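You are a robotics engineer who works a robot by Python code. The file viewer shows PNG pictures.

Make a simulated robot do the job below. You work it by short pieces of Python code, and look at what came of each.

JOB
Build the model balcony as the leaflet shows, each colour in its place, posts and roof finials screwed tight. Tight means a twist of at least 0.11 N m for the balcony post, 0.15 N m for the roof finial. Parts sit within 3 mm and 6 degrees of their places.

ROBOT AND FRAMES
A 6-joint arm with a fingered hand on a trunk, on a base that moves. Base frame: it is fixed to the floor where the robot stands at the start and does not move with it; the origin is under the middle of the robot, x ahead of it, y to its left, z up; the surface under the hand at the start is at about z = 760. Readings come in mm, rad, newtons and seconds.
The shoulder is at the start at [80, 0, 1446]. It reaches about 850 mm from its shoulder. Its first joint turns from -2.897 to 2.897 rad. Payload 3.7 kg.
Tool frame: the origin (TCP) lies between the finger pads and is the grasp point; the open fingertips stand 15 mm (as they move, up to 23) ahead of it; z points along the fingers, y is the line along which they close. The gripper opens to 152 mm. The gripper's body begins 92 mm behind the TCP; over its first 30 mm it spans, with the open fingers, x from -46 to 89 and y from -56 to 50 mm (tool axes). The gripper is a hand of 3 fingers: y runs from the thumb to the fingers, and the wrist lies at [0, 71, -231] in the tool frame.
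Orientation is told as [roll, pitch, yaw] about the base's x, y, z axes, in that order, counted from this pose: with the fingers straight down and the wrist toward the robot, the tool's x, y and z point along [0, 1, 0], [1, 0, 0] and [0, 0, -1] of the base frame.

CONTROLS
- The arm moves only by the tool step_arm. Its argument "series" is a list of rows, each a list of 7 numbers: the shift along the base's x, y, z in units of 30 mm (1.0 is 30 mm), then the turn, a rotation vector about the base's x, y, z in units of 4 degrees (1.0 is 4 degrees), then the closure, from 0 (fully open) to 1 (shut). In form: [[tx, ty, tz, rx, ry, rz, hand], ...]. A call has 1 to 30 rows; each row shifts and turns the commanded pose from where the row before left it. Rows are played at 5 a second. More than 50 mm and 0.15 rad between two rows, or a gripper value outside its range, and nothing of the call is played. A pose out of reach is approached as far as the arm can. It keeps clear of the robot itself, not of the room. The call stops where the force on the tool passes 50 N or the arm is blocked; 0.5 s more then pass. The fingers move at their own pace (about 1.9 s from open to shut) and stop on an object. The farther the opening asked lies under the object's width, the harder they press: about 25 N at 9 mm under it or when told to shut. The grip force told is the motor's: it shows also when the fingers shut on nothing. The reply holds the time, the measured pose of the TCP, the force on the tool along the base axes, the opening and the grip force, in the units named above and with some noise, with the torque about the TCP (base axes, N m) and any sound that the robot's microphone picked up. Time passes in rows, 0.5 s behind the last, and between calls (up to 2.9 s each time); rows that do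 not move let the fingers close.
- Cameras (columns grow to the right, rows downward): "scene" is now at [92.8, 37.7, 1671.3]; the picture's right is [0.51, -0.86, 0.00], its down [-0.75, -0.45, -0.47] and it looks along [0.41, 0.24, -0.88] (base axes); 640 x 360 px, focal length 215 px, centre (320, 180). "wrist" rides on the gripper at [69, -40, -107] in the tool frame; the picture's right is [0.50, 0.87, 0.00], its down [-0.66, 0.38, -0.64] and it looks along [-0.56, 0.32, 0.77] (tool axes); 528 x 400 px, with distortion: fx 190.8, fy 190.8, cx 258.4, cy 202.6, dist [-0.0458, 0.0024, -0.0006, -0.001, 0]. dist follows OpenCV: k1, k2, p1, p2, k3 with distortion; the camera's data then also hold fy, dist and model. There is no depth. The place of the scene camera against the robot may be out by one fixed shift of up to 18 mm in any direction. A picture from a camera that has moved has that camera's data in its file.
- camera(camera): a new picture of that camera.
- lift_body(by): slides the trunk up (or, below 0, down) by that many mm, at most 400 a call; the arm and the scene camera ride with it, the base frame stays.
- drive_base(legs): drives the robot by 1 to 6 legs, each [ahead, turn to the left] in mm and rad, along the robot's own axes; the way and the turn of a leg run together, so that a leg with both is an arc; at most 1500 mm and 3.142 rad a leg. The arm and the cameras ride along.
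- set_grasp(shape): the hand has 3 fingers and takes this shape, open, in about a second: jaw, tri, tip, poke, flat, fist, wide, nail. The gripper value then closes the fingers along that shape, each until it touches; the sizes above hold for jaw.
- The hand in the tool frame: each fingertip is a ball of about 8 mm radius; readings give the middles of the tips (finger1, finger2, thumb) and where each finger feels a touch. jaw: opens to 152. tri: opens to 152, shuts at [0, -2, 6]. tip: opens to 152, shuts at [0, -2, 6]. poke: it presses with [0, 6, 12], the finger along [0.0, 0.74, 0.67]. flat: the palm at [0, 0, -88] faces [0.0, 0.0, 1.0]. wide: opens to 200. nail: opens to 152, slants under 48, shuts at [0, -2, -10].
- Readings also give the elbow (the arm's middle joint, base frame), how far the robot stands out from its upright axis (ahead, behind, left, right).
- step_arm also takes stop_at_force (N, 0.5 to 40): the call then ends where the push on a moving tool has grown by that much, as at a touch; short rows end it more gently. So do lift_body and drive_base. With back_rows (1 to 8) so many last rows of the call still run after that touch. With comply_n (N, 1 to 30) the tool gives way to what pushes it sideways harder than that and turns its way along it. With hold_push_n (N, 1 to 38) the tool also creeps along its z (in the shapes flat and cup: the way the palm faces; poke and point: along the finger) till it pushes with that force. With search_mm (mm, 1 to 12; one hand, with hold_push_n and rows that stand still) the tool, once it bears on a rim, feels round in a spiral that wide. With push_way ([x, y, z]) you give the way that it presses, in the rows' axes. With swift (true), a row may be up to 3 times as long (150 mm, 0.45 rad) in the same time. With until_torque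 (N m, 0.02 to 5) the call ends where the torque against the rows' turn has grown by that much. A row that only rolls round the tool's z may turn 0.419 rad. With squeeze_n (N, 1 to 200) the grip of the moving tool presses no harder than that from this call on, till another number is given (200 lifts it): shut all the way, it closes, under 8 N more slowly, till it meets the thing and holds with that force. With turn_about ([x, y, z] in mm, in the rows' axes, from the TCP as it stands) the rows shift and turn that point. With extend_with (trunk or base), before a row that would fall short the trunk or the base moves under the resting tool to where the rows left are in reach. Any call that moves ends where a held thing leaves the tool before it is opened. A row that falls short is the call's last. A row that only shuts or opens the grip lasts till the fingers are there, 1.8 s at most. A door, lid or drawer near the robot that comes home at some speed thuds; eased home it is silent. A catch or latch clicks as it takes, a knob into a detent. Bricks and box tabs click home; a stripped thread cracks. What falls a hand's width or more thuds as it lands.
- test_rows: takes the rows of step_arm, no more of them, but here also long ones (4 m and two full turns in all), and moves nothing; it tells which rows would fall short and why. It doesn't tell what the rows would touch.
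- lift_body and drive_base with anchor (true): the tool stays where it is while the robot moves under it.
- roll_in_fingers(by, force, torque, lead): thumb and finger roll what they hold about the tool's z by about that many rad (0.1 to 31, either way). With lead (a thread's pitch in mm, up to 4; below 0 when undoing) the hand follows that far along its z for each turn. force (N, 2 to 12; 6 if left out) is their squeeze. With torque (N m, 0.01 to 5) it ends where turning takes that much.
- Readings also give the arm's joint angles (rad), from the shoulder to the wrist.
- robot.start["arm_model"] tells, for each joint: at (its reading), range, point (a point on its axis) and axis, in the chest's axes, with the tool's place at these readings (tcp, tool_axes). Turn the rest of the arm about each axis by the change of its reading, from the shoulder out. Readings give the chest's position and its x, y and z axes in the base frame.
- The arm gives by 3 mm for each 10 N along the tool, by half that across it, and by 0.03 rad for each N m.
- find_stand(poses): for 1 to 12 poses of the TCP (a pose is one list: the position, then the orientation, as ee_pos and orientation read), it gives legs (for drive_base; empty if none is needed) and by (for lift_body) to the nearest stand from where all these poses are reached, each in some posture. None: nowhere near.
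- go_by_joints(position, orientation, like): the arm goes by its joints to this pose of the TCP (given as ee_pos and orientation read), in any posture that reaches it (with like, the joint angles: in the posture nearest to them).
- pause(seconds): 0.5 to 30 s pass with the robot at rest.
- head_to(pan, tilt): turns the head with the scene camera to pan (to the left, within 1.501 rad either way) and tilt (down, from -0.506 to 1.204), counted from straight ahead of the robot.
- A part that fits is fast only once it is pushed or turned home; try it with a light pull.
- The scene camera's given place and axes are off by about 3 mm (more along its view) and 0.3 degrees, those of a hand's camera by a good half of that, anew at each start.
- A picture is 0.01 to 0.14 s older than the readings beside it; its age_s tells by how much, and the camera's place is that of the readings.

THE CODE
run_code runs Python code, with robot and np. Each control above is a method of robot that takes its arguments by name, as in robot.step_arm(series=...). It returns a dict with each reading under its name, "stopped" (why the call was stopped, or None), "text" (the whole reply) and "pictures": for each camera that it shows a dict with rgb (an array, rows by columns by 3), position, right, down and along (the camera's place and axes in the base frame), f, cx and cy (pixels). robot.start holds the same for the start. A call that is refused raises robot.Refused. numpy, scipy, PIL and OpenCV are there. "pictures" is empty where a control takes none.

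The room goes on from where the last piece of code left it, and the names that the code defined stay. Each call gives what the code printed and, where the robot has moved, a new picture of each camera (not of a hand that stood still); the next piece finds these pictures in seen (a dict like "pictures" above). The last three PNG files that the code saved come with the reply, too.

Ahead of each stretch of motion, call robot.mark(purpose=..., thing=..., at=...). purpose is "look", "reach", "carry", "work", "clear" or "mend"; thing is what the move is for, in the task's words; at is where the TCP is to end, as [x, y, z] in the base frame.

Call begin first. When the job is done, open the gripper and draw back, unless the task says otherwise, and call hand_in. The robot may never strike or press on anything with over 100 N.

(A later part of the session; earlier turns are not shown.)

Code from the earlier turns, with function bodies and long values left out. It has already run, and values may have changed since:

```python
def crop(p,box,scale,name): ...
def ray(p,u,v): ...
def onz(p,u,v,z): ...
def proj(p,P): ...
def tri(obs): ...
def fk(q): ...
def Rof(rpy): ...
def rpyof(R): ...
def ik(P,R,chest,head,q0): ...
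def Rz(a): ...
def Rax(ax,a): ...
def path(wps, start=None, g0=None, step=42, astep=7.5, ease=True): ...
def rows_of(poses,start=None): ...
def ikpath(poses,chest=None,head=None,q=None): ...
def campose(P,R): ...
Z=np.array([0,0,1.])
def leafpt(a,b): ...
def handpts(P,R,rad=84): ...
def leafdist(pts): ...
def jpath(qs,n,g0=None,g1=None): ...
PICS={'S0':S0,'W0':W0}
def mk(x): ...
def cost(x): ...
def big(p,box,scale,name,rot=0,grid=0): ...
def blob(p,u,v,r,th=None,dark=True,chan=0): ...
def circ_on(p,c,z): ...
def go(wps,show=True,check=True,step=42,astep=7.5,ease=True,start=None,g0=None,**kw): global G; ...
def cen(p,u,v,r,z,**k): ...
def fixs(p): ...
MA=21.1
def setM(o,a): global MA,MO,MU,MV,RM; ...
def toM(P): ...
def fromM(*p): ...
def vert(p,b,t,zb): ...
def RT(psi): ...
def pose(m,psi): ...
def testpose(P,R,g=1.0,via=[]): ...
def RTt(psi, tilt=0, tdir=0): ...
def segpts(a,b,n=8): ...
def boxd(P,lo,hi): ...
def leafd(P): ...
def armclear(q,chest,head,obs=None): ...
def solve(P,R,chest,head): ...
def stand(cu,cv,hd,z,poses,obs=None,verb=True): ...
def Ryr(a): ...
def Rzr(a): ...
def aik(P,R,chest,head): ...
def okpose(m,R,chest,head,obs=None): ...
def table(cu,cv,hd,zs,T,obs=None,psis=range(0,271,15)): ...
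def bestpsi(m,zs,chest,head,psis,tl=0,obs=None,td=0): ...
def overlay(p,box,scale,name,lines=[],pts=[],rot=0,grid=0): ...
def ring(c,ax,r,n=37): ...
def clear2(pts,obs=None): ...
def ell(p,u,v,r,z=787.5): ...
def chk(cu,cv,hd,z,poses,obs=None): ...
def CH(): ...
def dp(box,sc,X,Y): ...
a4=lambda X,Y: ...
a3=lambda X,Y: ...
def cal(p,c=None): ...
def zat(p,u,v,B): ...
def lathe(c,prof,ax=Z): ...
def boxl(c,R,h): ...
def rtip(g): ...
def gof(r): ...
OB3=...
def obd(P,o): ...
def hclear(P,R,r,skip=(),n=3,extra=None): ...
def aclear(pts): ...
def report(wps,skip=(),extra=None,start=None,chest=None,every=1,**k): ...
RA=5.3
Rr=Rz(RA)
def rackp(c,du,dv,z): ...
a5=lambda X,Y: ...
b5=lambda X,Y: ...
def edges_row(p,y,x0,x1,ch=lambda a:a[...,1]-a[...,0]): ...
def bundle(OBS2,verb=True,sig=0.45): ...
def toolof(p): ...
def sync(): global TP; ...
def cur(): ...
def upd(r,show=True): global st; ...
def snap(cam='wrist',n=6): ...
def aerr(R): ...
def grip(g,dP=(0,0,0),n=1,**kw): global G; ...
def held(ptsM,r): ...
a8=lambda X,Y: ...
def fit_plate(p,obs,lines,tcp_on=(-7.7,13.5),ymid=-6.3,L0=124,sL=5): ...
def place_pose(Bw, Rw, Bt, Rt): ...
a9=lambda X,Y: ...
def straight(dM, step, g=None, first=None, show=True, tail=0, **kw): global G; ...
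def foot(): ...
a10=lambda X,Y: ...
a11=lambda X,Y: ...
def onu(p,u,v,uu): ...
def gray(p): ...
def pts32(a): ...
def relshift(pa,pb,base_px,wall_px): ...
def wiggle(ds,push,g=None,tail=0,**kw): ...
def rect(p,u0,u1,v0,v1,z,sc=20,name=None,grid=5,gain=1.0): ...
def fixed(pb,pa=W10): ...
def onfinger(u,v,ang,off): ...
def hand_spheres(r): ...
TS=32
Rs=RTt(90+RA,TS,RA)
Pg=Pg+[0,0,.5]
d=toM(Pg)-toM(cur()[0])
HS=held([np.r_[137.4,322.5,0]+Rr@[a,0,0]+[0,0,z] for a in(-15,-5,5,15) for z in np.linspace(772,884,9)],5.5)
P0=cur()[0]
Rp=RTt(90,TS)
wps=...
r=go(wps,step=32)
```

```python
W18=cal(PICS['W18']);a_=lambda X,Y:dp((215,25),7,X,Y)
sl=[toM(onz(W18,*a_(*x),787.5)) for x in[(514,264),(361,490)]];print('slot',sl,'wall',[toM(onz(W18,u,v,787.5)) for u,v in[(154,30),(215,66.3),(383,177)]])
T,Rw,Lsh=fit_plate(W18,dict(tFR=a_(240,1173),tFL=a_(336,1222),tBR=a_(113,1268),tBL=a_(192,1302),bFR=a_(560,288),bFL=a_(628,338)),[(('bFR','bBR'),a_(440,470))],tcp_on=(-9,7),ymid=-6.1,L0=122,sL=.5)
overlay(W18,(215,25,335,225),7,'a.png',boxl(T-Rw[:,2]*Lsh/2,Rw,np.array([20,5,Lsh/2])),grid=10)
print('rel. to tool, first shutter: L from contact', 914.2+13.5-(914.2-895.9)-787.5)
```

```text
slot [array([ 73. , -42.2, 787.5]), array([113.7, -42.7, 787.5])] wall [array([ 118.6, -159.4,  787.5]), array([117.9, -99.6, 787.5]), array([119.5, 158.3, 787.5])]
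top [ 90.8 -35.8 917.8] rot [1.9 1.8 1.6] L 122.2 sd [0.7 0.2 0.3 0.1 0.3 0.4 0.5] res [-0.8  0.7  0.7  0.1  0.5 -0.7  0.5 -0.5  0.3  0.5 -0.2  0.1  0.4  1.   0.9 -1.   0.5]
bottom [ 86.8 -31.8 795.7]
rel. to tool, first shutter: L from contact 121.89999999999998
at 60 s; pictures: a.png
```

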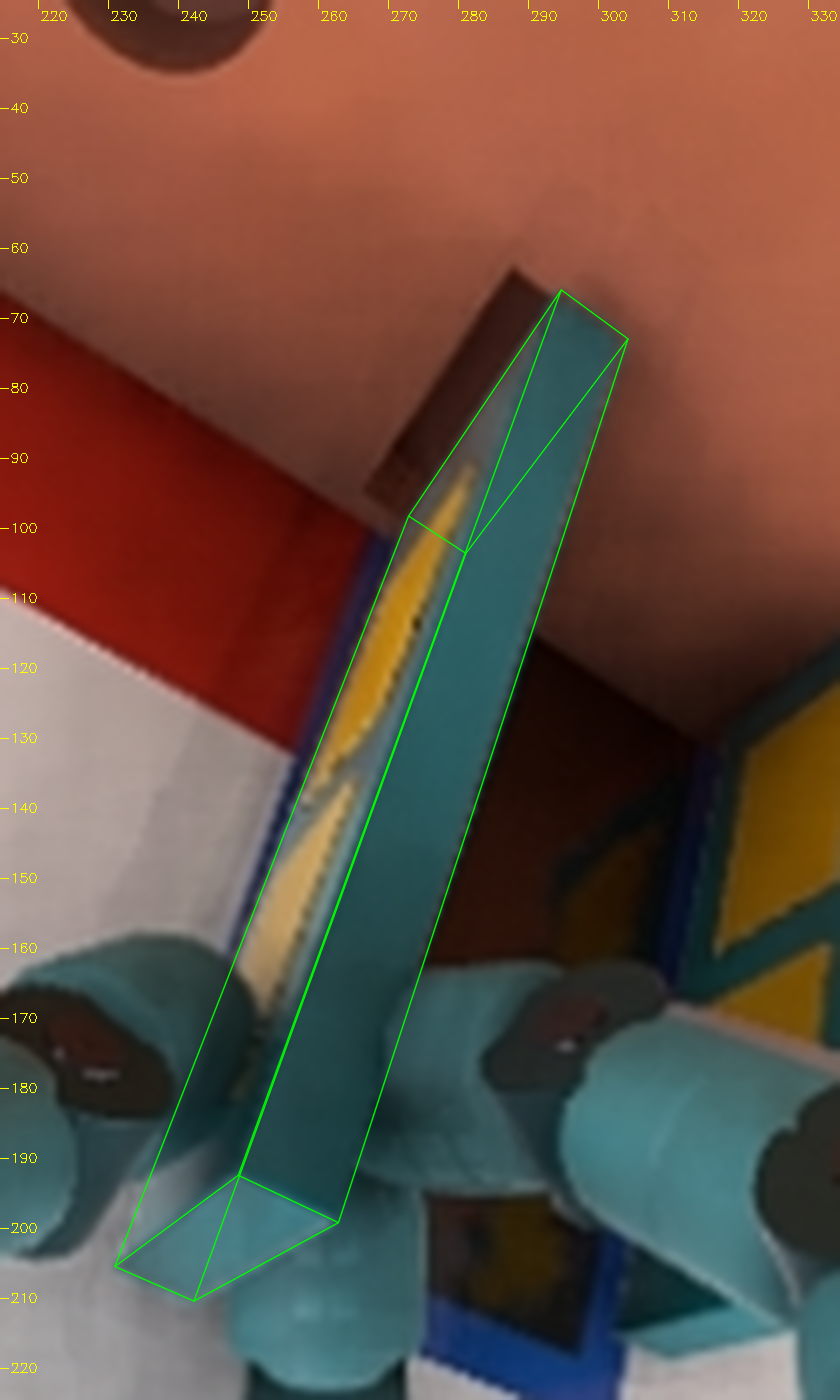

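```python
Bw=T-Rw[:,2]*Lsh;P,R=cur();Bt_=R.T@(Bw-P)
Pn,Rn=place_pose(Bw,Rw,fromM(93.35,-36.9,789.5),Rz(MA-.35));print(toM(Pn),hclear(Pn,Rn,12,n=2))
rows=rows_of(path([(Pn,Rn,1)],step=5,astep=1.5))+[[0,0,-2/30,0,0,0,1]]*3+[[0,0,-3/30,0,0,0,1]]*4
r=upd(robot.step_arm(series=rows,stop_at_force=3))
print(foot());PICS['W19']=snap();rect(cal(PICS['W19']),66,124,-50,-26,787.5,18,'a.png',gain=1.8)
```

```text
[ 85.8 -30.1 903.1] [(8, 'wall', 'f1_1'), (38, 'shL', 'f0_1')]
t 62.5 M [ 85.4 -30.7 890.3] F [-0.3 -0.1 -0.3] T [0.02, 0.0, 0.0] w 13.7 gf 11.9 stop: stopped in row 11: the force on the tool changed by as much as was asked; the commanded pose now lies on the row's line, as far along as the tool got
    fingertips: [[8.4, 5.2, 4.2], [-7.5, 5.2, 3.9], [0.8, -16.0, 5.9]] | touch: [[8.2, -1.1, 6.0], [-7.9, -1.3, 4.9], [-0.4, -10.9, 6.2]] | stopped in row 11: the force on the tool changed by as much as was asked; the commanded pose now lies on the row's line, as far along as the tool got
[ 93.  -37.7 776.7]
at 62 s; pictures: scene, wrist, a.png
```

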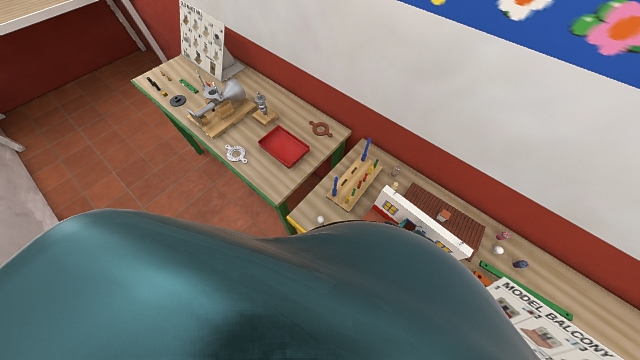

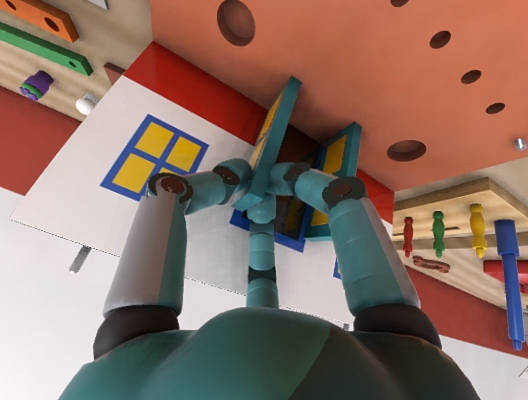

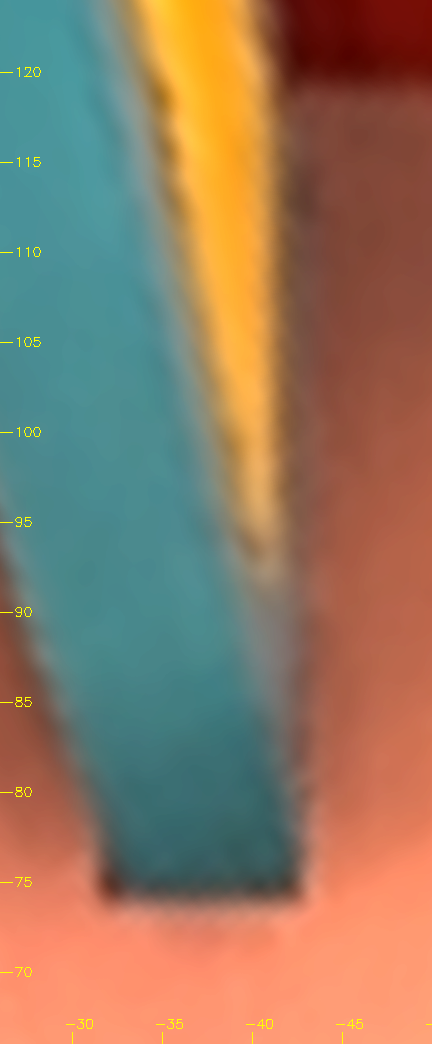

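```python
OB3['shR']=('b',(94.2,-36.8,836.5),(20,5,61),0)
big(PICS['W16'],(65,30,175,150),8,'a.png',grid=10)
big(PICS['W17'],(55,40,165,160),8,'b.png',grid=10)
big(PICS['W4'],(55,0,150,95),10,'c.png',grid=10)
```

```text
at 62 s; pictures: a.png, b.png, c.png
```

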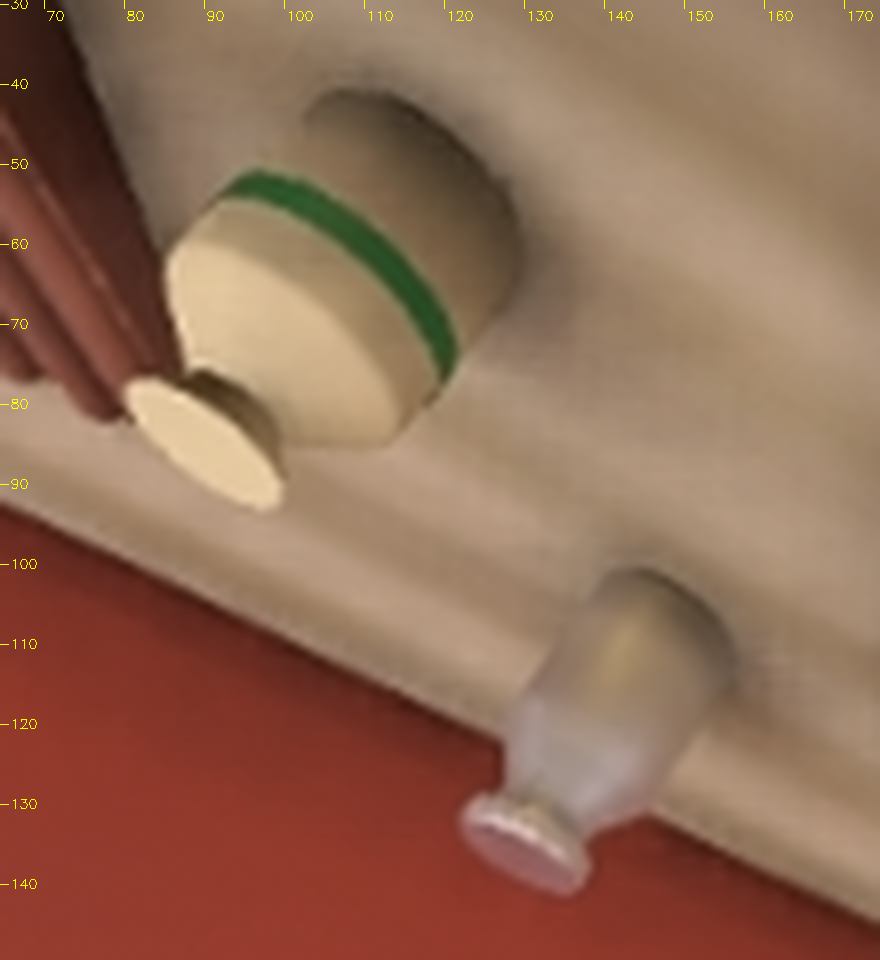

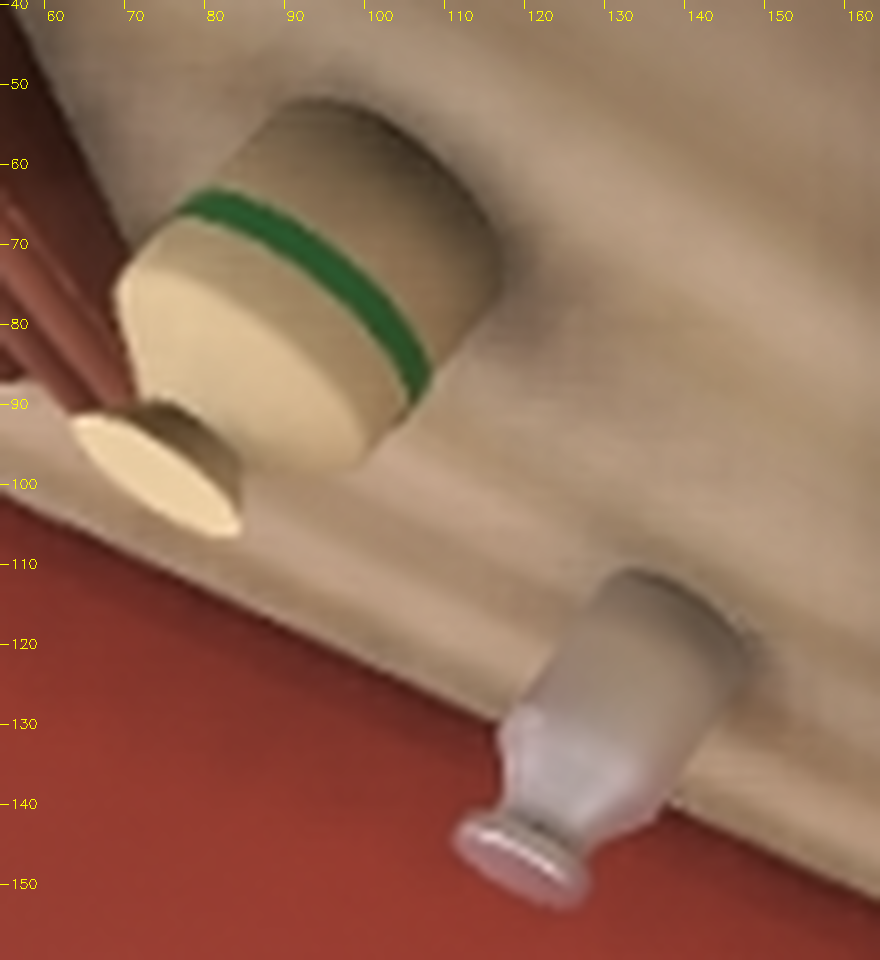

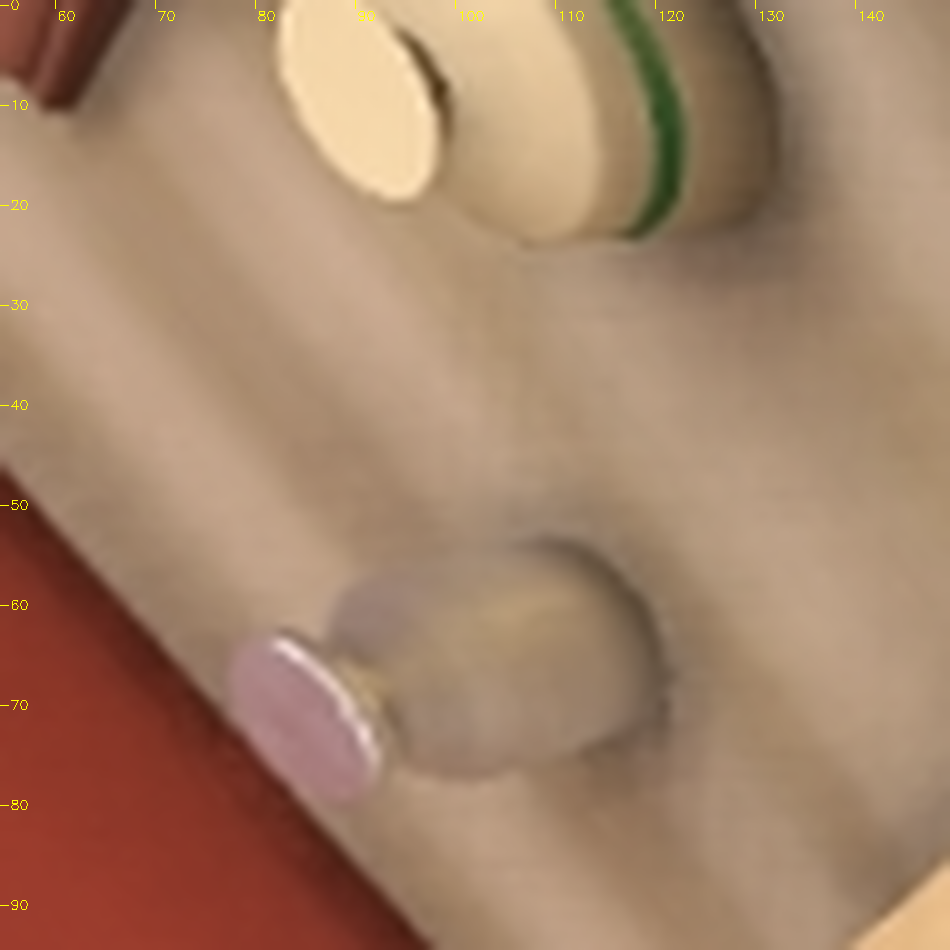

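```python
W16,W17,W4c,W5c,W6c=[cal(PICS[k]) for k in('W16','W17','W4','W5','W6')]
Xs,e1=tri([(W16,*dp((65,30),8,204,444)),(W17,*dp((55,40),8,156,476)),(W4c,*dp((55,0),10,360,88))]);print('sack',toM(Xs),e1)
Xc,e2=tri([(W16,*dp((65,30),8,524,856)),(W17,*dp((55,40),8,519,874)),(W4c,*dp((55,0),10,300,718)),(W5c,123.3,69.5)]);print('churn',toM(Xc),e2)
SACK=[(760,15.5),(781,17.5),(792,16.5),(804,7),(Xs[2],10)];CHURN=[(760,13.5),(796,13.5),(807,8),(812,10),(Xc[2],10)]
L=lathe([*Xs[:2],0],SACK)+lathe([*Xc[:2],0],CHURN)
overlay(W17,(55,40,165,160),8,'a.png',L);overlay(W5c,(105,10,170,85),12,'b.png',L)
```

```text
sack [265.  145.1 816.3] [0.4, 0.5, 0.1]
churn [341.  185.2 818.8] [1.0, 0.6, 0.5, 1.3]
at 62 s; pictures: a.png, b.png
```

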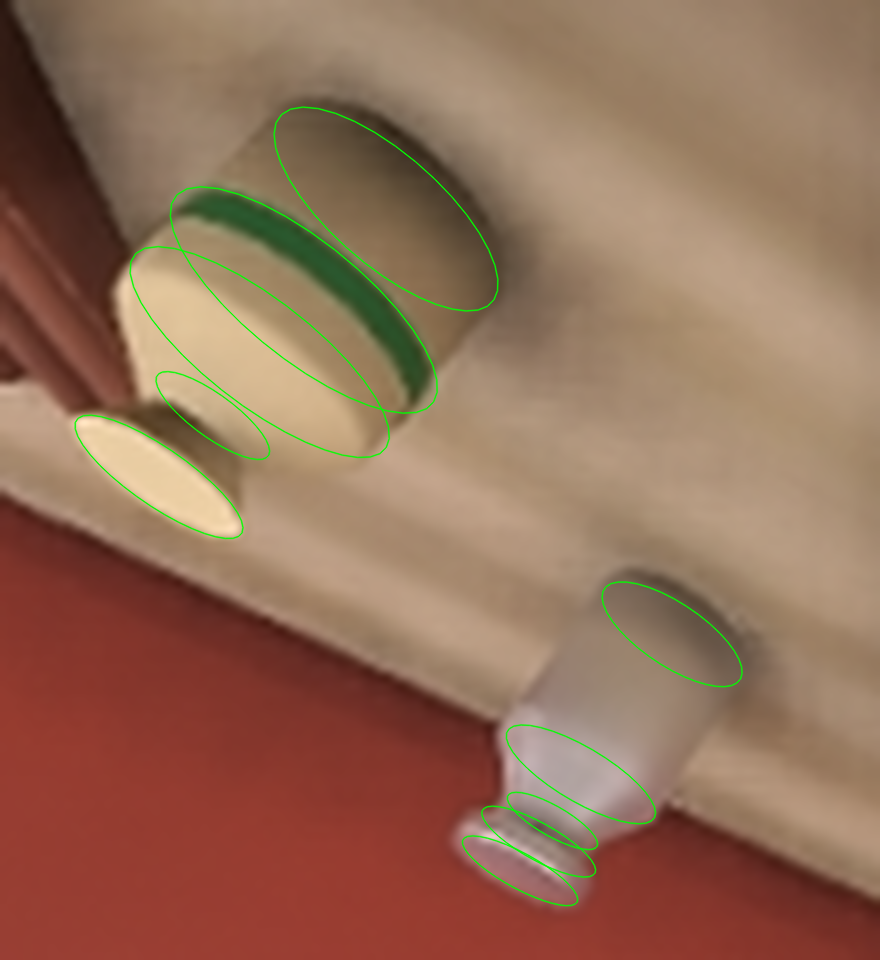

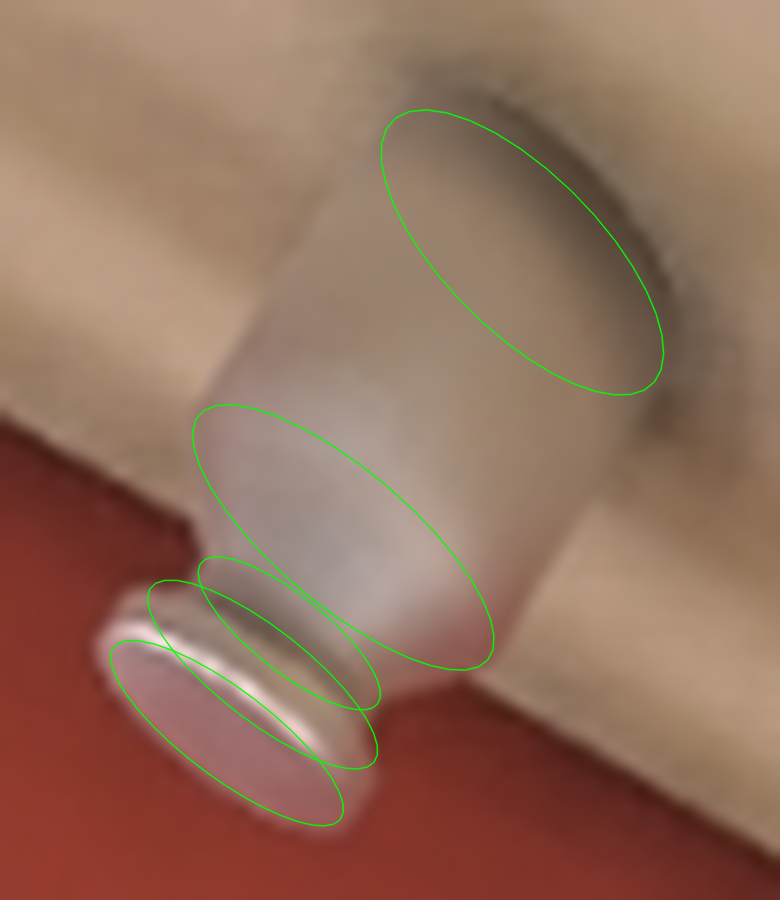

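```python
OB3['sack']=('c',(265,145.1),17,758,817);OB3['churn']=('c',(341,185.2),14,758,819)
def evalp(m,R,z,r=30,skip=()):
    c,h=CH();c=np.r_[c[:2],z];q,mg,pts=aik(fromM(m),R,c,h)
    if q is None:return '   OUT   '
    return '%.2f/e%d/a%d'%(mg,(Rzr(h).T@(pts[1]-c))[0],aclear(pts)[0])
zs=(1270,1290,1310,1330,1360,1407);print(zs,toM(CH()[0]))
for n,m,ps,td,ds in(('sack',(265,145,794),135,-45,(-20,0,20,40)),('churn',(341,185,796),105,45,(0,20,40,60))):
    for d in ds:
        R=RTt(ps+d,14,td+d);print(n,d,*[evalp(m,R,z) for z in zs],hclear(fromM(m),R,32,skip=(n,),n=2))
for n,m,ps,td in(('L',(67,94,812),135,-45),('Lh',(40,130,900),135,-45),('R',(66,-95.5,814),105,45),('Rh',(20,0,900),115,45),('over',(110,225,900),135,-45),('over',(110,225,900),125,45)):
    R=RTt(ps,14,td);print(n,*[evalp(m,R,z) for z in zs],hclear(fromM(m),R,28,n=3))
```

```text
(1270, 1290, 1310, 1330, 1360, 1407) [-344.    44.5 1408. ]
sack -20 0.37/e332/a40 0.24/e338/a48 0.05/e349/a59    OUT       OUT       OUT    [(7, 'roof', 'f2_2'), (16, 'table', 'f0_2')]
sack 0 0.68/e288/a21 0.63/e289/a25 0.54/e291/a29 0.43/e296/a34 0.19/e311/a41    OUT    [(12, 'roof', 'f2_2'), (16, 'table', 'f0_2')]
sack 20 0.70/e256/a4 0.75/e254/a7 0.77/e255/a9 0.69/e257/a12 0.53/e264/a14 0.13/e294/a15 [(8, 'wall', 'neck'), (16, 'roof', 'f0_1')]
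sack 40 0.24/e236/a-15 0.26/e234/a-14 0.30/e233/a-13 0.34/e234/a-12 0.42/e239/a-11 0.37/e259/a-8 [(-8, 'wall', 'neck'), (-7, 'wsL', 'neck')]
churn 0    OUT       OUT       OUT       OUT       OUT       OUT    [(18, 'table', 'f0_2'), (21, 'roof', 'f2_1')]
churn 20    OUT       OUT       OUT       OUT       OUT       OUT    [(5, 'sack', 'f0_1'), (18, 'table', 'f0_2')]
churn 40 -0.04/e383/a49    OUT       OUT       OUT       OUT       OUT    [(-1, 'sack', 'f0_1'), (18, 'table', 'f0_2')]
churn 60    OUT       OUT       OUT       OUT       OUT       OUT    [(11, 'sack', 'f0_1'), (18, 'table', 'f0_2')]
L 0.40/e104/a111 0.45/e97/a111 0.50/e93/a111 0.54/e90/a111 0.62/e88/a111 0.73/e92/a111 [(7, 'base', 'f0_2'), (7, 'wall', 'f2_1'), (8, 'shL', 'f2_1')]
Lh 0.08/e142/a134 0.12/e130/a154 0.17/e118/a175 0.21/e109/a178 0.28/e97/a178 0.39/e86/a178 [(34, 'wall', 'f2_1'), (46, 'wsL', 'f2_1'), (56, 'shL', 'f2_2')]
R 0.39/e130/a99 0.47/e124/a99 0.54/e119/a99 0.61/e115/a99 0.72/e111/a99 0.87/e110/a99 [(8, 'shR', 'f1_1'), (8, 'wall', 'f1_1'), (9, 'base', 'f0_2')]
Rh 0.02/e122/a135 0.08/e105/a159 0.13/e90/a184 0.18/e77/a198 0.26/e61/a198 0.41/e46/a198 [(28, 'shL', 'f1_2'), (29, 'shR', 'f2_2'), (62, 'wall', 'f1_1')]
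over 0.10/e219/a117 0.13/e211/a122 0.17/e204/a126 0.21/e198/a129 0.27/e191/a132 0.37/e184/a133 [(20, 'wall', 'f2_1'), (37, 'g1', 'f1_2'), (42, 'post1', 'f1_0')]
over 0.01/e215/a125 0.06/e204/a142 0.12/e194/a156 0.18/e186/a159 0.26/e174/a162 0.40/e163/a162 [(-2, 'wall', 'f2_1'), (30, 'wsL', 'f2_0'), (41, 'y1', 'f0_2')]
at 62 s; pictures: none, as the robot has not moved
```

```python
zs=(1200,1230,1250,1270,1290,1310,1330,1360);print(zs)
for d in(20,30,40,50,60):
    R=RTt(105+d,14,45+d);print('churn',d,*[evalp((341,185,796),R,z) for z in zs],hclear(fromM(341,185,796),R,30,skip=('churn','sack'),n=2))
def rngs(m,z,tl=0,td=0):
    c,h=CH();c=np.r_[c[:2],z];ok=[]
    for psi in range(60,281,10):
        q,mg,pts=aik(fromM(m),RTt(psi,tl,td),c,h)
        if mg>=.04 and (Rzr(h).T@(pts[1]-c))[0]>12 and aclear(pts)[0]>15: ok.append(psi)
    if not ok:return '-'
    seg=np.split(ok,np.where(np.diff(ok)>10)[0]+1);return ','.join('%d-%d'%(s_[0],s_[-1]) for s_ in seg)
zs=(1270,1290,1310,1330,1350,1380,1410);print(zs)
for n,m in dict(post1=(61,314,900),post1h=(61,314,965),post2=(290,336,900),post2h=(290,336,1000),pL=(0,137,920),pLh=(0,137,960),pR=(0,-139,920),pRh=(0,-139,960),g2=(290,272,832),y2=(246,268,832),y1=(68,250,832),y1h=(68,250,900),b1=(0,89,840),b1h=(0,89,905),b3=(0,17,840),b3h=(0,17,905),b6=(0,-90,840),b6h=(0,-90,905)).items():
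    print('%-7s'%n,*['%-16s'%rngs(m,z) for z in zs])
```

```text
(1200, 1230, 1250, 1270, 1290, 1310, 1330, 1360)
churn 20 0.36/e373/a8 0.23/e374/a25 0.10/e379/a39    OUT       OUT       OUT       OUT       OUT    [(18, 'table', 'f0_2'), (32, 'roof', 'f2_1')]
churn 30 0.39/e371/a2 0.27/e371/a19 0.15/e375/a33 -0.05/e385/a52    OUT       OUT       OUT       OUT    [(18, 'table', 'f0_2'), (37, 'rack', 'f1_2')]
churn 40 0.40/e370/a-1 0.28/e371/a17 0.16/e374/a30 -0.04/e383/a49    OUT       OUT       OUT       OUT    [(18, 'table', 'f0_2'), (34, 'rack', 'f1_2')]
churn 50 0.38/e371/a-1 0.25/e372/a18 0.13/e376/a32 -0.13/e389/a55    OUT       OUT       OUT       OUT    [(18, 'table', 'f0_2'), (31, 'rack', 'f1_2')]
churn 60 0.33/e375/a3 0.20/e377/a23 0.05/e382/a39    OUT       OUT       OUT       OUT       OUT    [(18, 'table', 'f0_2'), (31, 'rack', 'f1_2')]
(1270, 1290, 1310, 1330, 1350, 1380, 1410)
post1   160-200,240-270  150-200,230-280  150-200,230-280  140-200,230-280  140-200,230-280  130-200,230-280  120-200,230-280 
post1h  200-200          180-200,240-250  170-200,240-260  160-200,240-270  160-200,230-280  150-200,230-280  140-200,230-280 
post2   150-190,220-260  160-190,220-260  160-190,220-250  170-190,220-240  180-190,220-230  -                -               
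post2h  140-190,220-270  140-190,220-270  140-190,220-270  150-190,220-270  150-190,220-260  150-190,220-260  160-190,220-250 
pL      -                -                150-180,210-240  150-180,210-250  140-180,210-250  130-180,210-260  120-180,210-270 
pLh     -                -                -                -                150-180,210-240  140-180,210-250  130-180,210-260 
pR      120-120,160-170  100-120,160-180  90-130,160-190   90-130,160-200   80-130,160-210   70-130,160-220   60-130,160-220  
pRh     -                -                120-120,160-170  100-120,160-180  90-130,160-190   80-130,160-200   70-130,160-210  
g2      140-190,210-260  150-190,210-250  160-190,210-240  170-190,210-230  180-190,210-220  -                -               
y2      110-190,220-280  120-190,220-280  120-190,210-280  130-190,210-270  140-190,210-270  150-190,210-250  180-190,210-230 
y1      140-190,220-280  130-190,220-280  130-200,220-280  120-200,220-280  110-200,220-280  100-200,220-280  90-200,220-280  
y1h     160-190,230-260  150-190,230-270  140-190,230-270  140-190,230-280  130-190,220-280  130-200,220-280  120-200,220-280 
b1      130-170,200-240  120-170,200-250  120-170,200-250  110-170,200-260  110-170,200-270  100-170,200-270  90-170,200-280  
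b1h     -                150-150,220-220  140-170,200-230  130-170,200-240  120-170,200-250  120-170,200-260  110-170,200-260 
b3      110-160,190-230  110-160,180-230  100-160,180-240  100-160,180-250  90-160,180-250   80-160,180-260   70-160,180-270  
b3h     -                130-140,200-210  120-150,190-220  110-160,190-230  110-160,180-230  100-160,180-240  90-160,180-250  
b6      90-130,170-210   80-140,160-220   80-140,160-220   70-140,160-230   70-140,160-230   60-140,160-240   60-140,160-250  
b6h     120-130,170-180  110-130,170-190  100-130,170-200  90-130,170-210   80-140,170-220   80-140,160-220   70-140,160-230
at 62 s; pictures: none, as the robot has not moved
```

```python
Rk=RTt(132,14,-48);Pk=fromM(265,145.1,793.5)
Pk=Pk-np.r_[(Rk[:,2]*6)[:2],0]      # fingertip plane centred on the sack
P,R=cur();g1=gof(21.5);g2=gof(33)
wps=[(P-R[:,2]*36+[0,0,4],R,g1),(fromM(62,0,985),RTt(103,24,-10),g2),(fromM(125,62,1022),RTt(118,17,-30),g2),(fromM(225,130,985),Rk,g2),(Pk+[0,0,112],Rk,g2)]
report(wps,g0=g1,step=36)
print(hclear(Pk+[0,0,45],Rk,33),hclear(Pk,Rk,33))
```

```text
[ 74.2 -30.7 906.8] lim 0.52 e35 (176, 'wall') [(3, 'shR', 'f2_2'), (14, 'wall', 'f1_2')]
[ 62.9 -27.2 934.4] lim 0.39 e31 (201, 'wsL') [(24, 'wall', 'f1_2'), (27, 'shR', 'f2_2')]
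[ 59.4 -16.4 960.5] lim 0.31 e43 (214, 'wsL') [(29, 'wall', 'f1_2'), (53, 'shR', 'f2_2')]
[ 61.3  -2.1 982.4] lim 0.26 e64 (223, 'wsL') [(35, 'wall', 'f1_2'), (72, 'shL', 'f0_2')]
[  73.5   15.5 1000. ] lim 0.27 e95 (225, 'wsL') [(39, 'wall', 'f1_2'), (74, 'wsL', 'f1_2')]
[  98.3   39.1 1015.4] lim 0.26 e138 (220, 'wsL') [(46, 'wall', 'f1_2'), (54, 'wsL', 'f1_2')]
[ 124.9   61.9 1022. ] lim 0.25 e175 (208, 'wsL') [(41, 'wsL', 'f1_2'), (47, 'wall', 'f0_2')]
[ 151.6   82.9 1018.5] lim 0.28 e201 (195, 'wsL') [(39, 'wall', 'f0_2'), (39, 'wsL', 'f0_2')]
[ 180.9  103.4 1009.4] lim 0.33 e226 (181, 'wsL') [(24, 'wsL', 'f0_2'), (32, 'wall', 'f0_2')]
[208.2 120.8 996.4] lim 0.40 e248 (169, 'wsL') [(24, 'wsL', 'f0_1'), (35, 'wall', 'f0_2')]
[229.2 132.1 981.1] lim 0.48 e265 (160, 'wsL') [(32, 'wsL', 'f0_1'), (40, 'wall', 'f0_2')]
[245.8 140.  956.2] lim 0.56 e276 (147, 'wsL') [(37, 'wsL', 'f0_1'), (39, 'wall', 'f0_1')]
[259.3 145.2 922.3] lim 0.66 e289 (129, 'wsL') [(41, 'wall', 'f0_1'), (51, 'wsL', 'f0_1')]
[264.  146.2 905.5] lim 0.56 e295 (119, 'wsL') [(45, 'wall', 'f0_1'), (56, 'wsL', 'f0_1')]
[(11, 'sack', 'f0_2'), (40, 'roof', 'f2_2'), (44, 'churn', 'f1_2')] [(7, 'sack', 'f2_2'), (12, 'roof', 'f2_2'), (15, 'table', 'f0_2')]
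at 62 s; pictures: none, as the robot has not moved
```

```python
robot.mark(purpose='clear',thing='door shutter',at=wps[0][0].tolist())
r=grip(g1,n=0)
robot.mark(purpose='reach',thing='coffee sack',at=Pk.tolist())
r=go(wps,step=36)
if r and not r['stopped']:
    r=upd(robot.lift_body(by=-68));print(CH())
    PICS['W20']=snap();W20=cal(PICS['W20'])
    overlay(W20,(130,0,400,260),4.5,'a.png',lathe(fromM(265,145.1,0),[(759,15.5),(796,16.7),(808,7),(816.3,10)])+lathe(fromM(341,185.2,0),[(759,14),(799,14),(818.8,11)]),grid=20)
```

```text
t 63.9 M [ 85.2 -30.8 890. ] F [-0.1 -0.2 -0.4] T [-0.01, -0.02, 0.01] w 27.5 gf 0.0 stop: None
    mean force: [0.26, -0.15, 0.2] | fingertips: [[18.3, 11.1, 5.9], [-18.6, 10.9, 5.6], [-0.1, -22.0, 5.8]]
t 67.2 M [264.1 147.8 904. ] F [ 0.  -0.2 -0.1] T [0.01, -0.04, -0.02] w 50.9 gf 0.0 stop: None
    fingertips: [[29.2, 17.1, 5.5], [-28.2, 16.9, 5.7], [0.0, -32.9, 5.9]]
t 68.6 M [263.2 147.2 836.2] F [ 0.7  0.2 -0.4] T [0.01, 0.01, -0.01] w 50.9 gf 0.1 stop: None
    fingertips: [[29.2, 17.1, 5.5], [-28.2, 16.9, 5.7], [0.0, -32.9, 5.9]]
(array([ 172.2,   51. , 1339.4]), 0.5916360262890832)
at 69 s; pictures: scene, wrist, a.png
```

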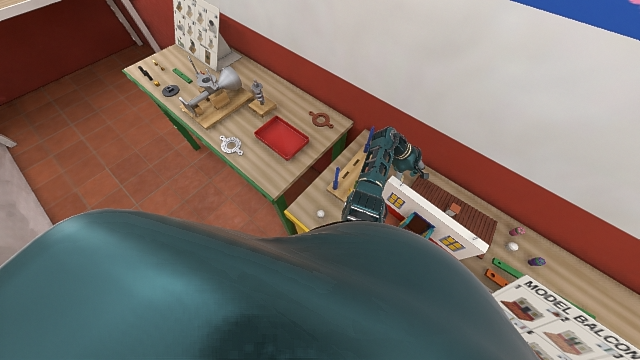

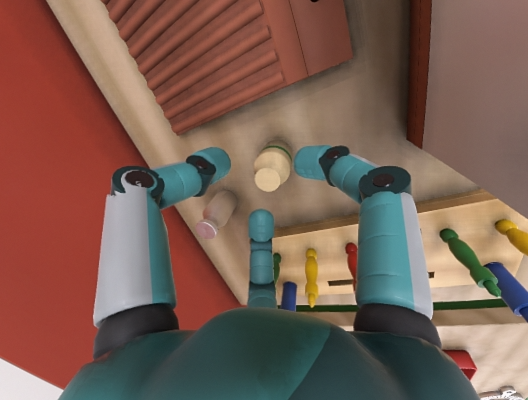

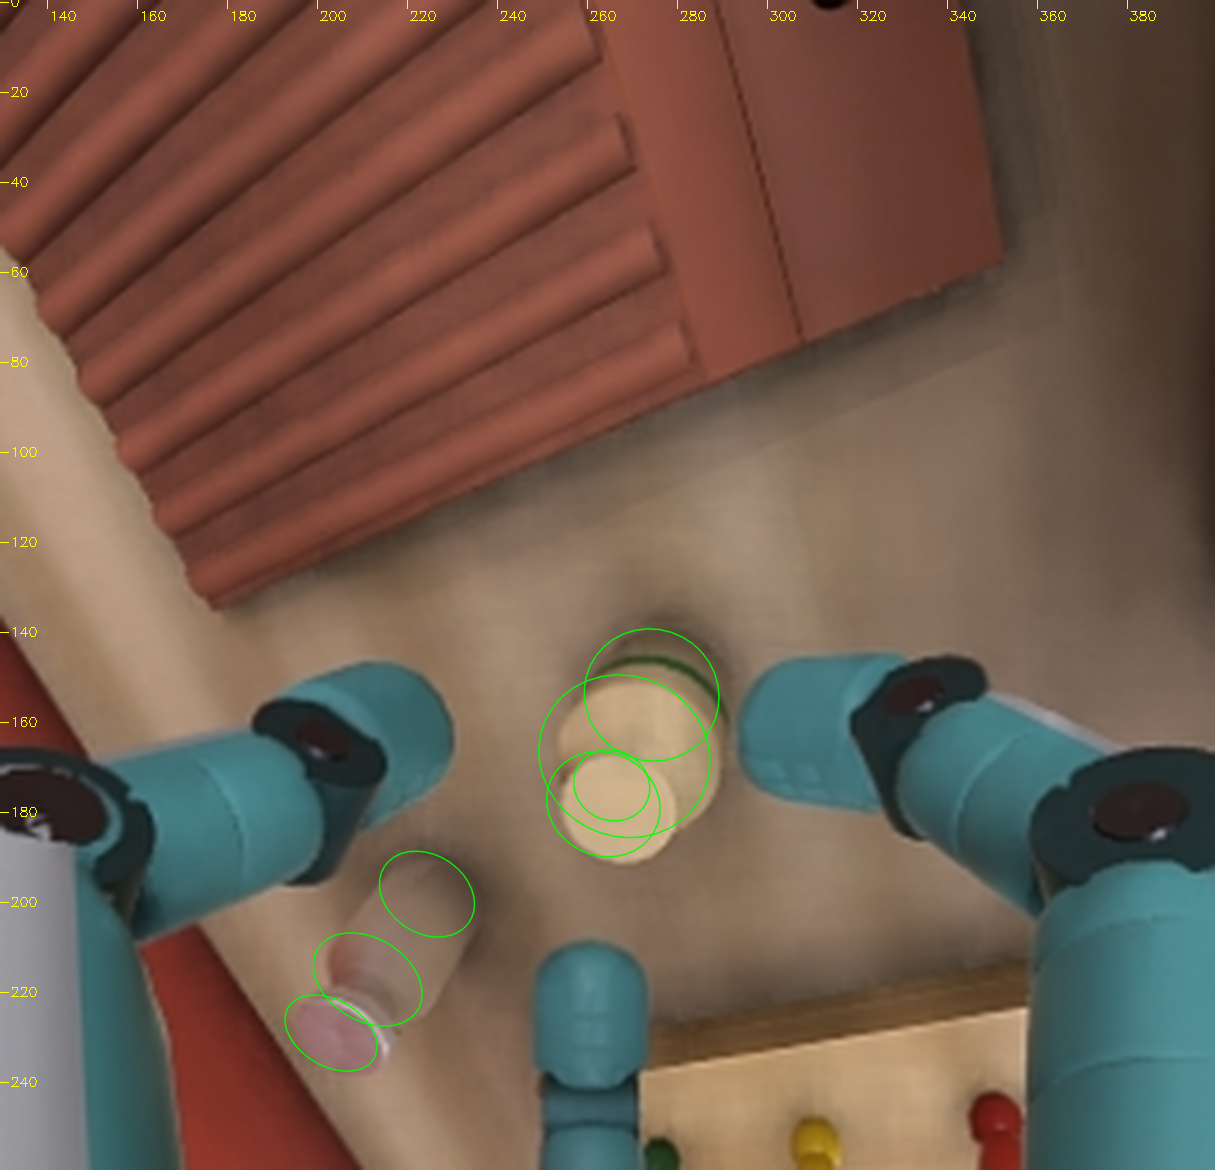

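```python
a_=lambda X,Y:dp((130,0),4.5,X,Y)
ob=[(W20,*a_(618,807)),(W16,*dp((65,30),8,204,444)),(W17,*dp((55,40),8,156,476)),(W4c,*dp((55,0),10,360,88))]
X,e_=tri(ob);print(toM(X),e_);Xs=onz(W20,*a_(618,807),X[2]);print('sack',toM(Xs))
X,e_=tri([(W20,*a_(342,1039)),(W16,*dp((65,30),8,524,856)),(W17,*dp((55,40),8,519,874)),(W4c,*dp((55,0),10,300,718)),(W5c,123.3,69.5)]);print('churn',toM(X),e_,toM(onz(W20,*a_(342,1039),X[2])));Xc=X
Pk=np.r_[Xs[:2]-(Rk[:,2]*6)[:2],793.5]
r=go([(Pk+[0,0,22],Rk,g2),(Pk,Rk,g2)],step=16)
r=grip(1.0,n=0,squeeze_n=8)
PICS['W21']=snap();big(PICS['W21'],(190,110,330,240),8,'a.png',grid=10)
```

```text
[262.9 145.9 817.5] [0.9, 0.6, 0.3, 0.9]
sack [262.  145.4 817.5]
churn [338.2 186.  820.1] [0.5, 0.9, 0.3, 1.4, 1.2] [337.6 186.  820.1]
t 69.6 M [262.4 146.3 794.4] F [ 0.9 -0.5  0.8] T [0.02, 0.02, 0.0] w 50.9 gf 0.0 stop: None
    fingertips: [[29.2, 17.1, 5.5], [-28.2, 16.9, 5.7], [0.0, -32.9, 5.9]]
t 71.1 M [262.7 147.7 793.1] F [-1.1  0.8  0.3] T [0.01, -0.03, 0.02] w 31.0 gf 5.5 stop: None
    mean force: [0.13, 0.04, 0.11] | fingertips: [[19.2, 10.7, 6.0], [-19.9, 11.6, 5.6], [0.4, -21.6, 5.3]] | touch: [[14.3, 9.3, 5.5], [-13.7, 9.4, 6.2], [1.6, -15.6, 3.7]]
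at 71 s; pictures: scene, wrist, a.png
```

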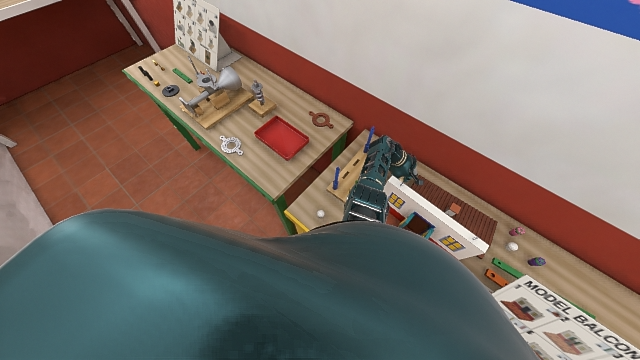

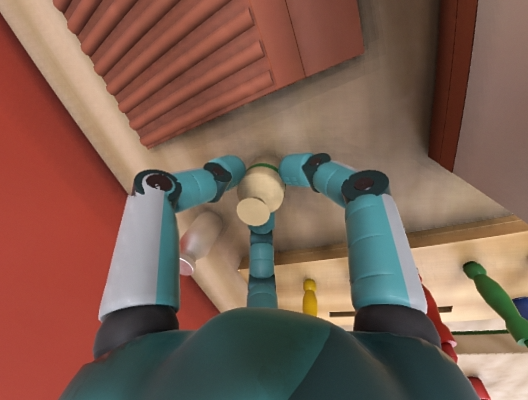

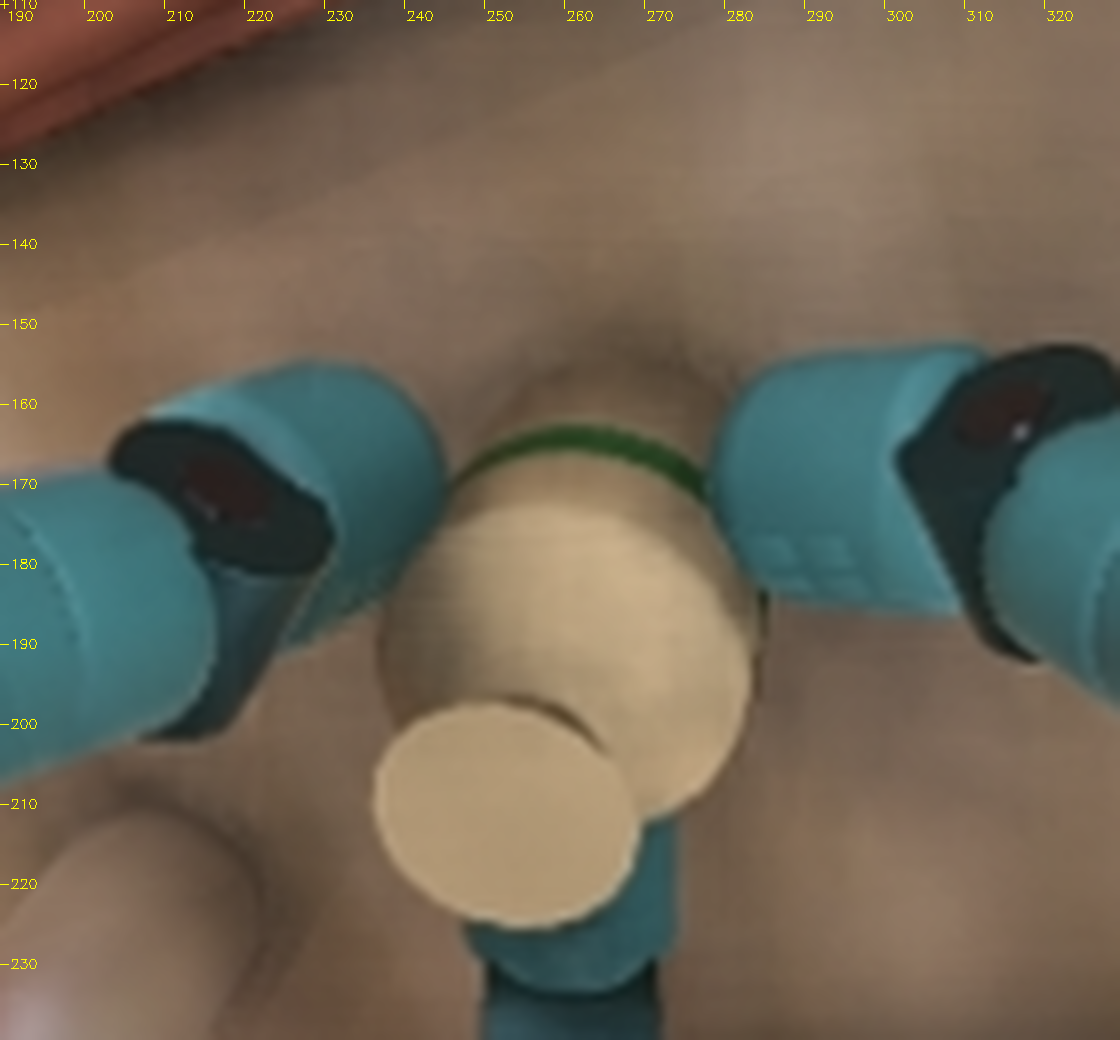

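```python
W21=cal(PICS['W21']);a_=lambda X,Y:dp((190,110),8,X,Y)
top=onz(W21,*a_(508,814),817.5);P,R=toolof(PICS['W21']);print(toM(top),R.T@(top-P))
Bt_=R.T@(top-[0,0,58]-P);Ax_=R.T@Z
HS=np.c_[[R.T@(top-[0,0,h]-P) for h in(8,22,32,44)],[10,16,17,16]]
del OB3['sack'];OB3['churn']=('c',(338,186),14,758,820)
Rp=RTt(135,14,-45)
Ph=fromM(67,94,793)-Rp@Bt_
wps=[(P+[0,0,45],Rk,1),(fromM(225,200,890),Rk,1),(fromM(135,238,910),Rk,1),(fromM(50,195,900),Rp,1),(fromM(50,125,865),Rp,1),(Ph,Rp,1)]
report(wps,extra=HS,step=32,skip=('table',))
```

```text
[262.4 145.9 817.5] [  1.5  -6.7 -23.5]
[262.7 147.7 811.4] lim 0.42 e301 (51, 'wall') [(33, 'roof', 'held'), (44, 'churn', 'f1_1')]
[262.7 147.7 839.5] lim 0.57 e295 (67, 'wall') [(39, 'roof', 'held'), (52, 'churn', 'f1_2')]
[255.6 162.5 862.5] lim 0.62 e291 (87, 'wall') [(46, 'wall', 'f0_0'), (58, 'y2', 'f1_1')]
[239.1 187.9 881.4] lim 0.52 e285 (110, 'wall') [(39, 'wall', 'f0_1'), (47, 'wsL', 'cam')]
[217.8 203.3 892.9] lim 0.43 e273 (120, 'post1') [(34, 'wall', 'f0_1'), (37, 'wsL', 'cam')]
[190.5 215.4 901.4] lim 0.35 e257 (121, 'post1') [(34, 'wsL', 'cam'), (40, 'r2', 'held')]
[160.8 227.7 907.6] lim 0.27 e240 (125, 'post1') [(34, 'r1', 'held'), (45, 'wsL', 'cam')]
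[134.8 238.1 910. ] lim 0.21 e225 (130, 'post1') [(34, 'g1', 'held'), (36, 'r1', 'held')]
[106.  236.6 908.7] lim 0.17 e203 (136, 'post1') [(30, 'g1', 'held'), (38, 'wall', 'f2_1')]
[ 73.8 220.7 905.5] lim 0.14 e174 (146, 'post1') [(27, 'post1', 'f1_1'), (28, 'wall', 'f2_1')]
[ 51.7 198.6 900.8] lim 0.14 e147 (154, 'post1') [(32, 'wall', 'f2_1'), (44, 'post1', 'f1_1')]
[ 45.7 172.9 892.6] lim 0.18 e128 (155, 'post1') [(36, 'wall', 'f2_1'), (46, 'wsL', 'f2_1')]
[ 46.6 143.3 877.9] lim 0.27 e109 (153, 'post1') [(35, 'wall', 'f2_1'), (44, 'wsL', 'f2_0')]
[ 51.5 120.3 860.5] lim 0.36 e97 (148, 'post1') [(30, 'wall', 'f2_1'), (37, 'base', 'held')]
[ 61.2 102.5 838.1] lim 0.47 e92 (130, 'wall') [(15, 'base', 'held'), (20, 'wall', 'f2_1')]
[ 67.1  95.9 826.6] lim 0.52 e92 (118, 'wall') [(3, 'base', 'held'), (14, 'wall', 'f2_1')]
at 71 s; pictures: none, as the robot has not moved
```

```python
robot.mark(purpose='carry',thing='coffee sack',at=(Ph-[0,0,15]).tolist())
wps[-1]=(Ph+[0,0,3],Rp,1)
r=go(wps,step=32,squeeze_n=8)
PICS['W22']=snap();W22=cal(PICS['W22']);P,R=cur();print(foot(),aerr(Rp))
overlay(W22,(190,110,330,240),8,'a.png',lathe(P+R@Bt_,[(0,15.5),(37,16.7),(58,10)],R@Ax_)+[ring(fromM(67,94,787.5),Z,16.5)],grid=10)
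big(W22,(190,110,330,240),8,'b.png',grid=10)
```

```text
t 74.8 M [ 66.3  95.9 829. ] F [ 1.1  0.6 -1. ] T [-0.01, -0.04, -0.01] w 30.1 gf 8.4 stop: None
    fingertips: [[19.2, 10.7, 6.0], [-19.4, 11.5, 5.6], [0.6, -21.3, 5.2]] | touch: [[13.9, 8.0, 5.6], [-14.1, 9.2, 6.3], [1.3, -14.7, 4.5]]
[ 66.2  94.  795.4] [-0.03, 0.0, 0.28]
at 75 s; pictures: scene, wrist, a.png, b.png
```

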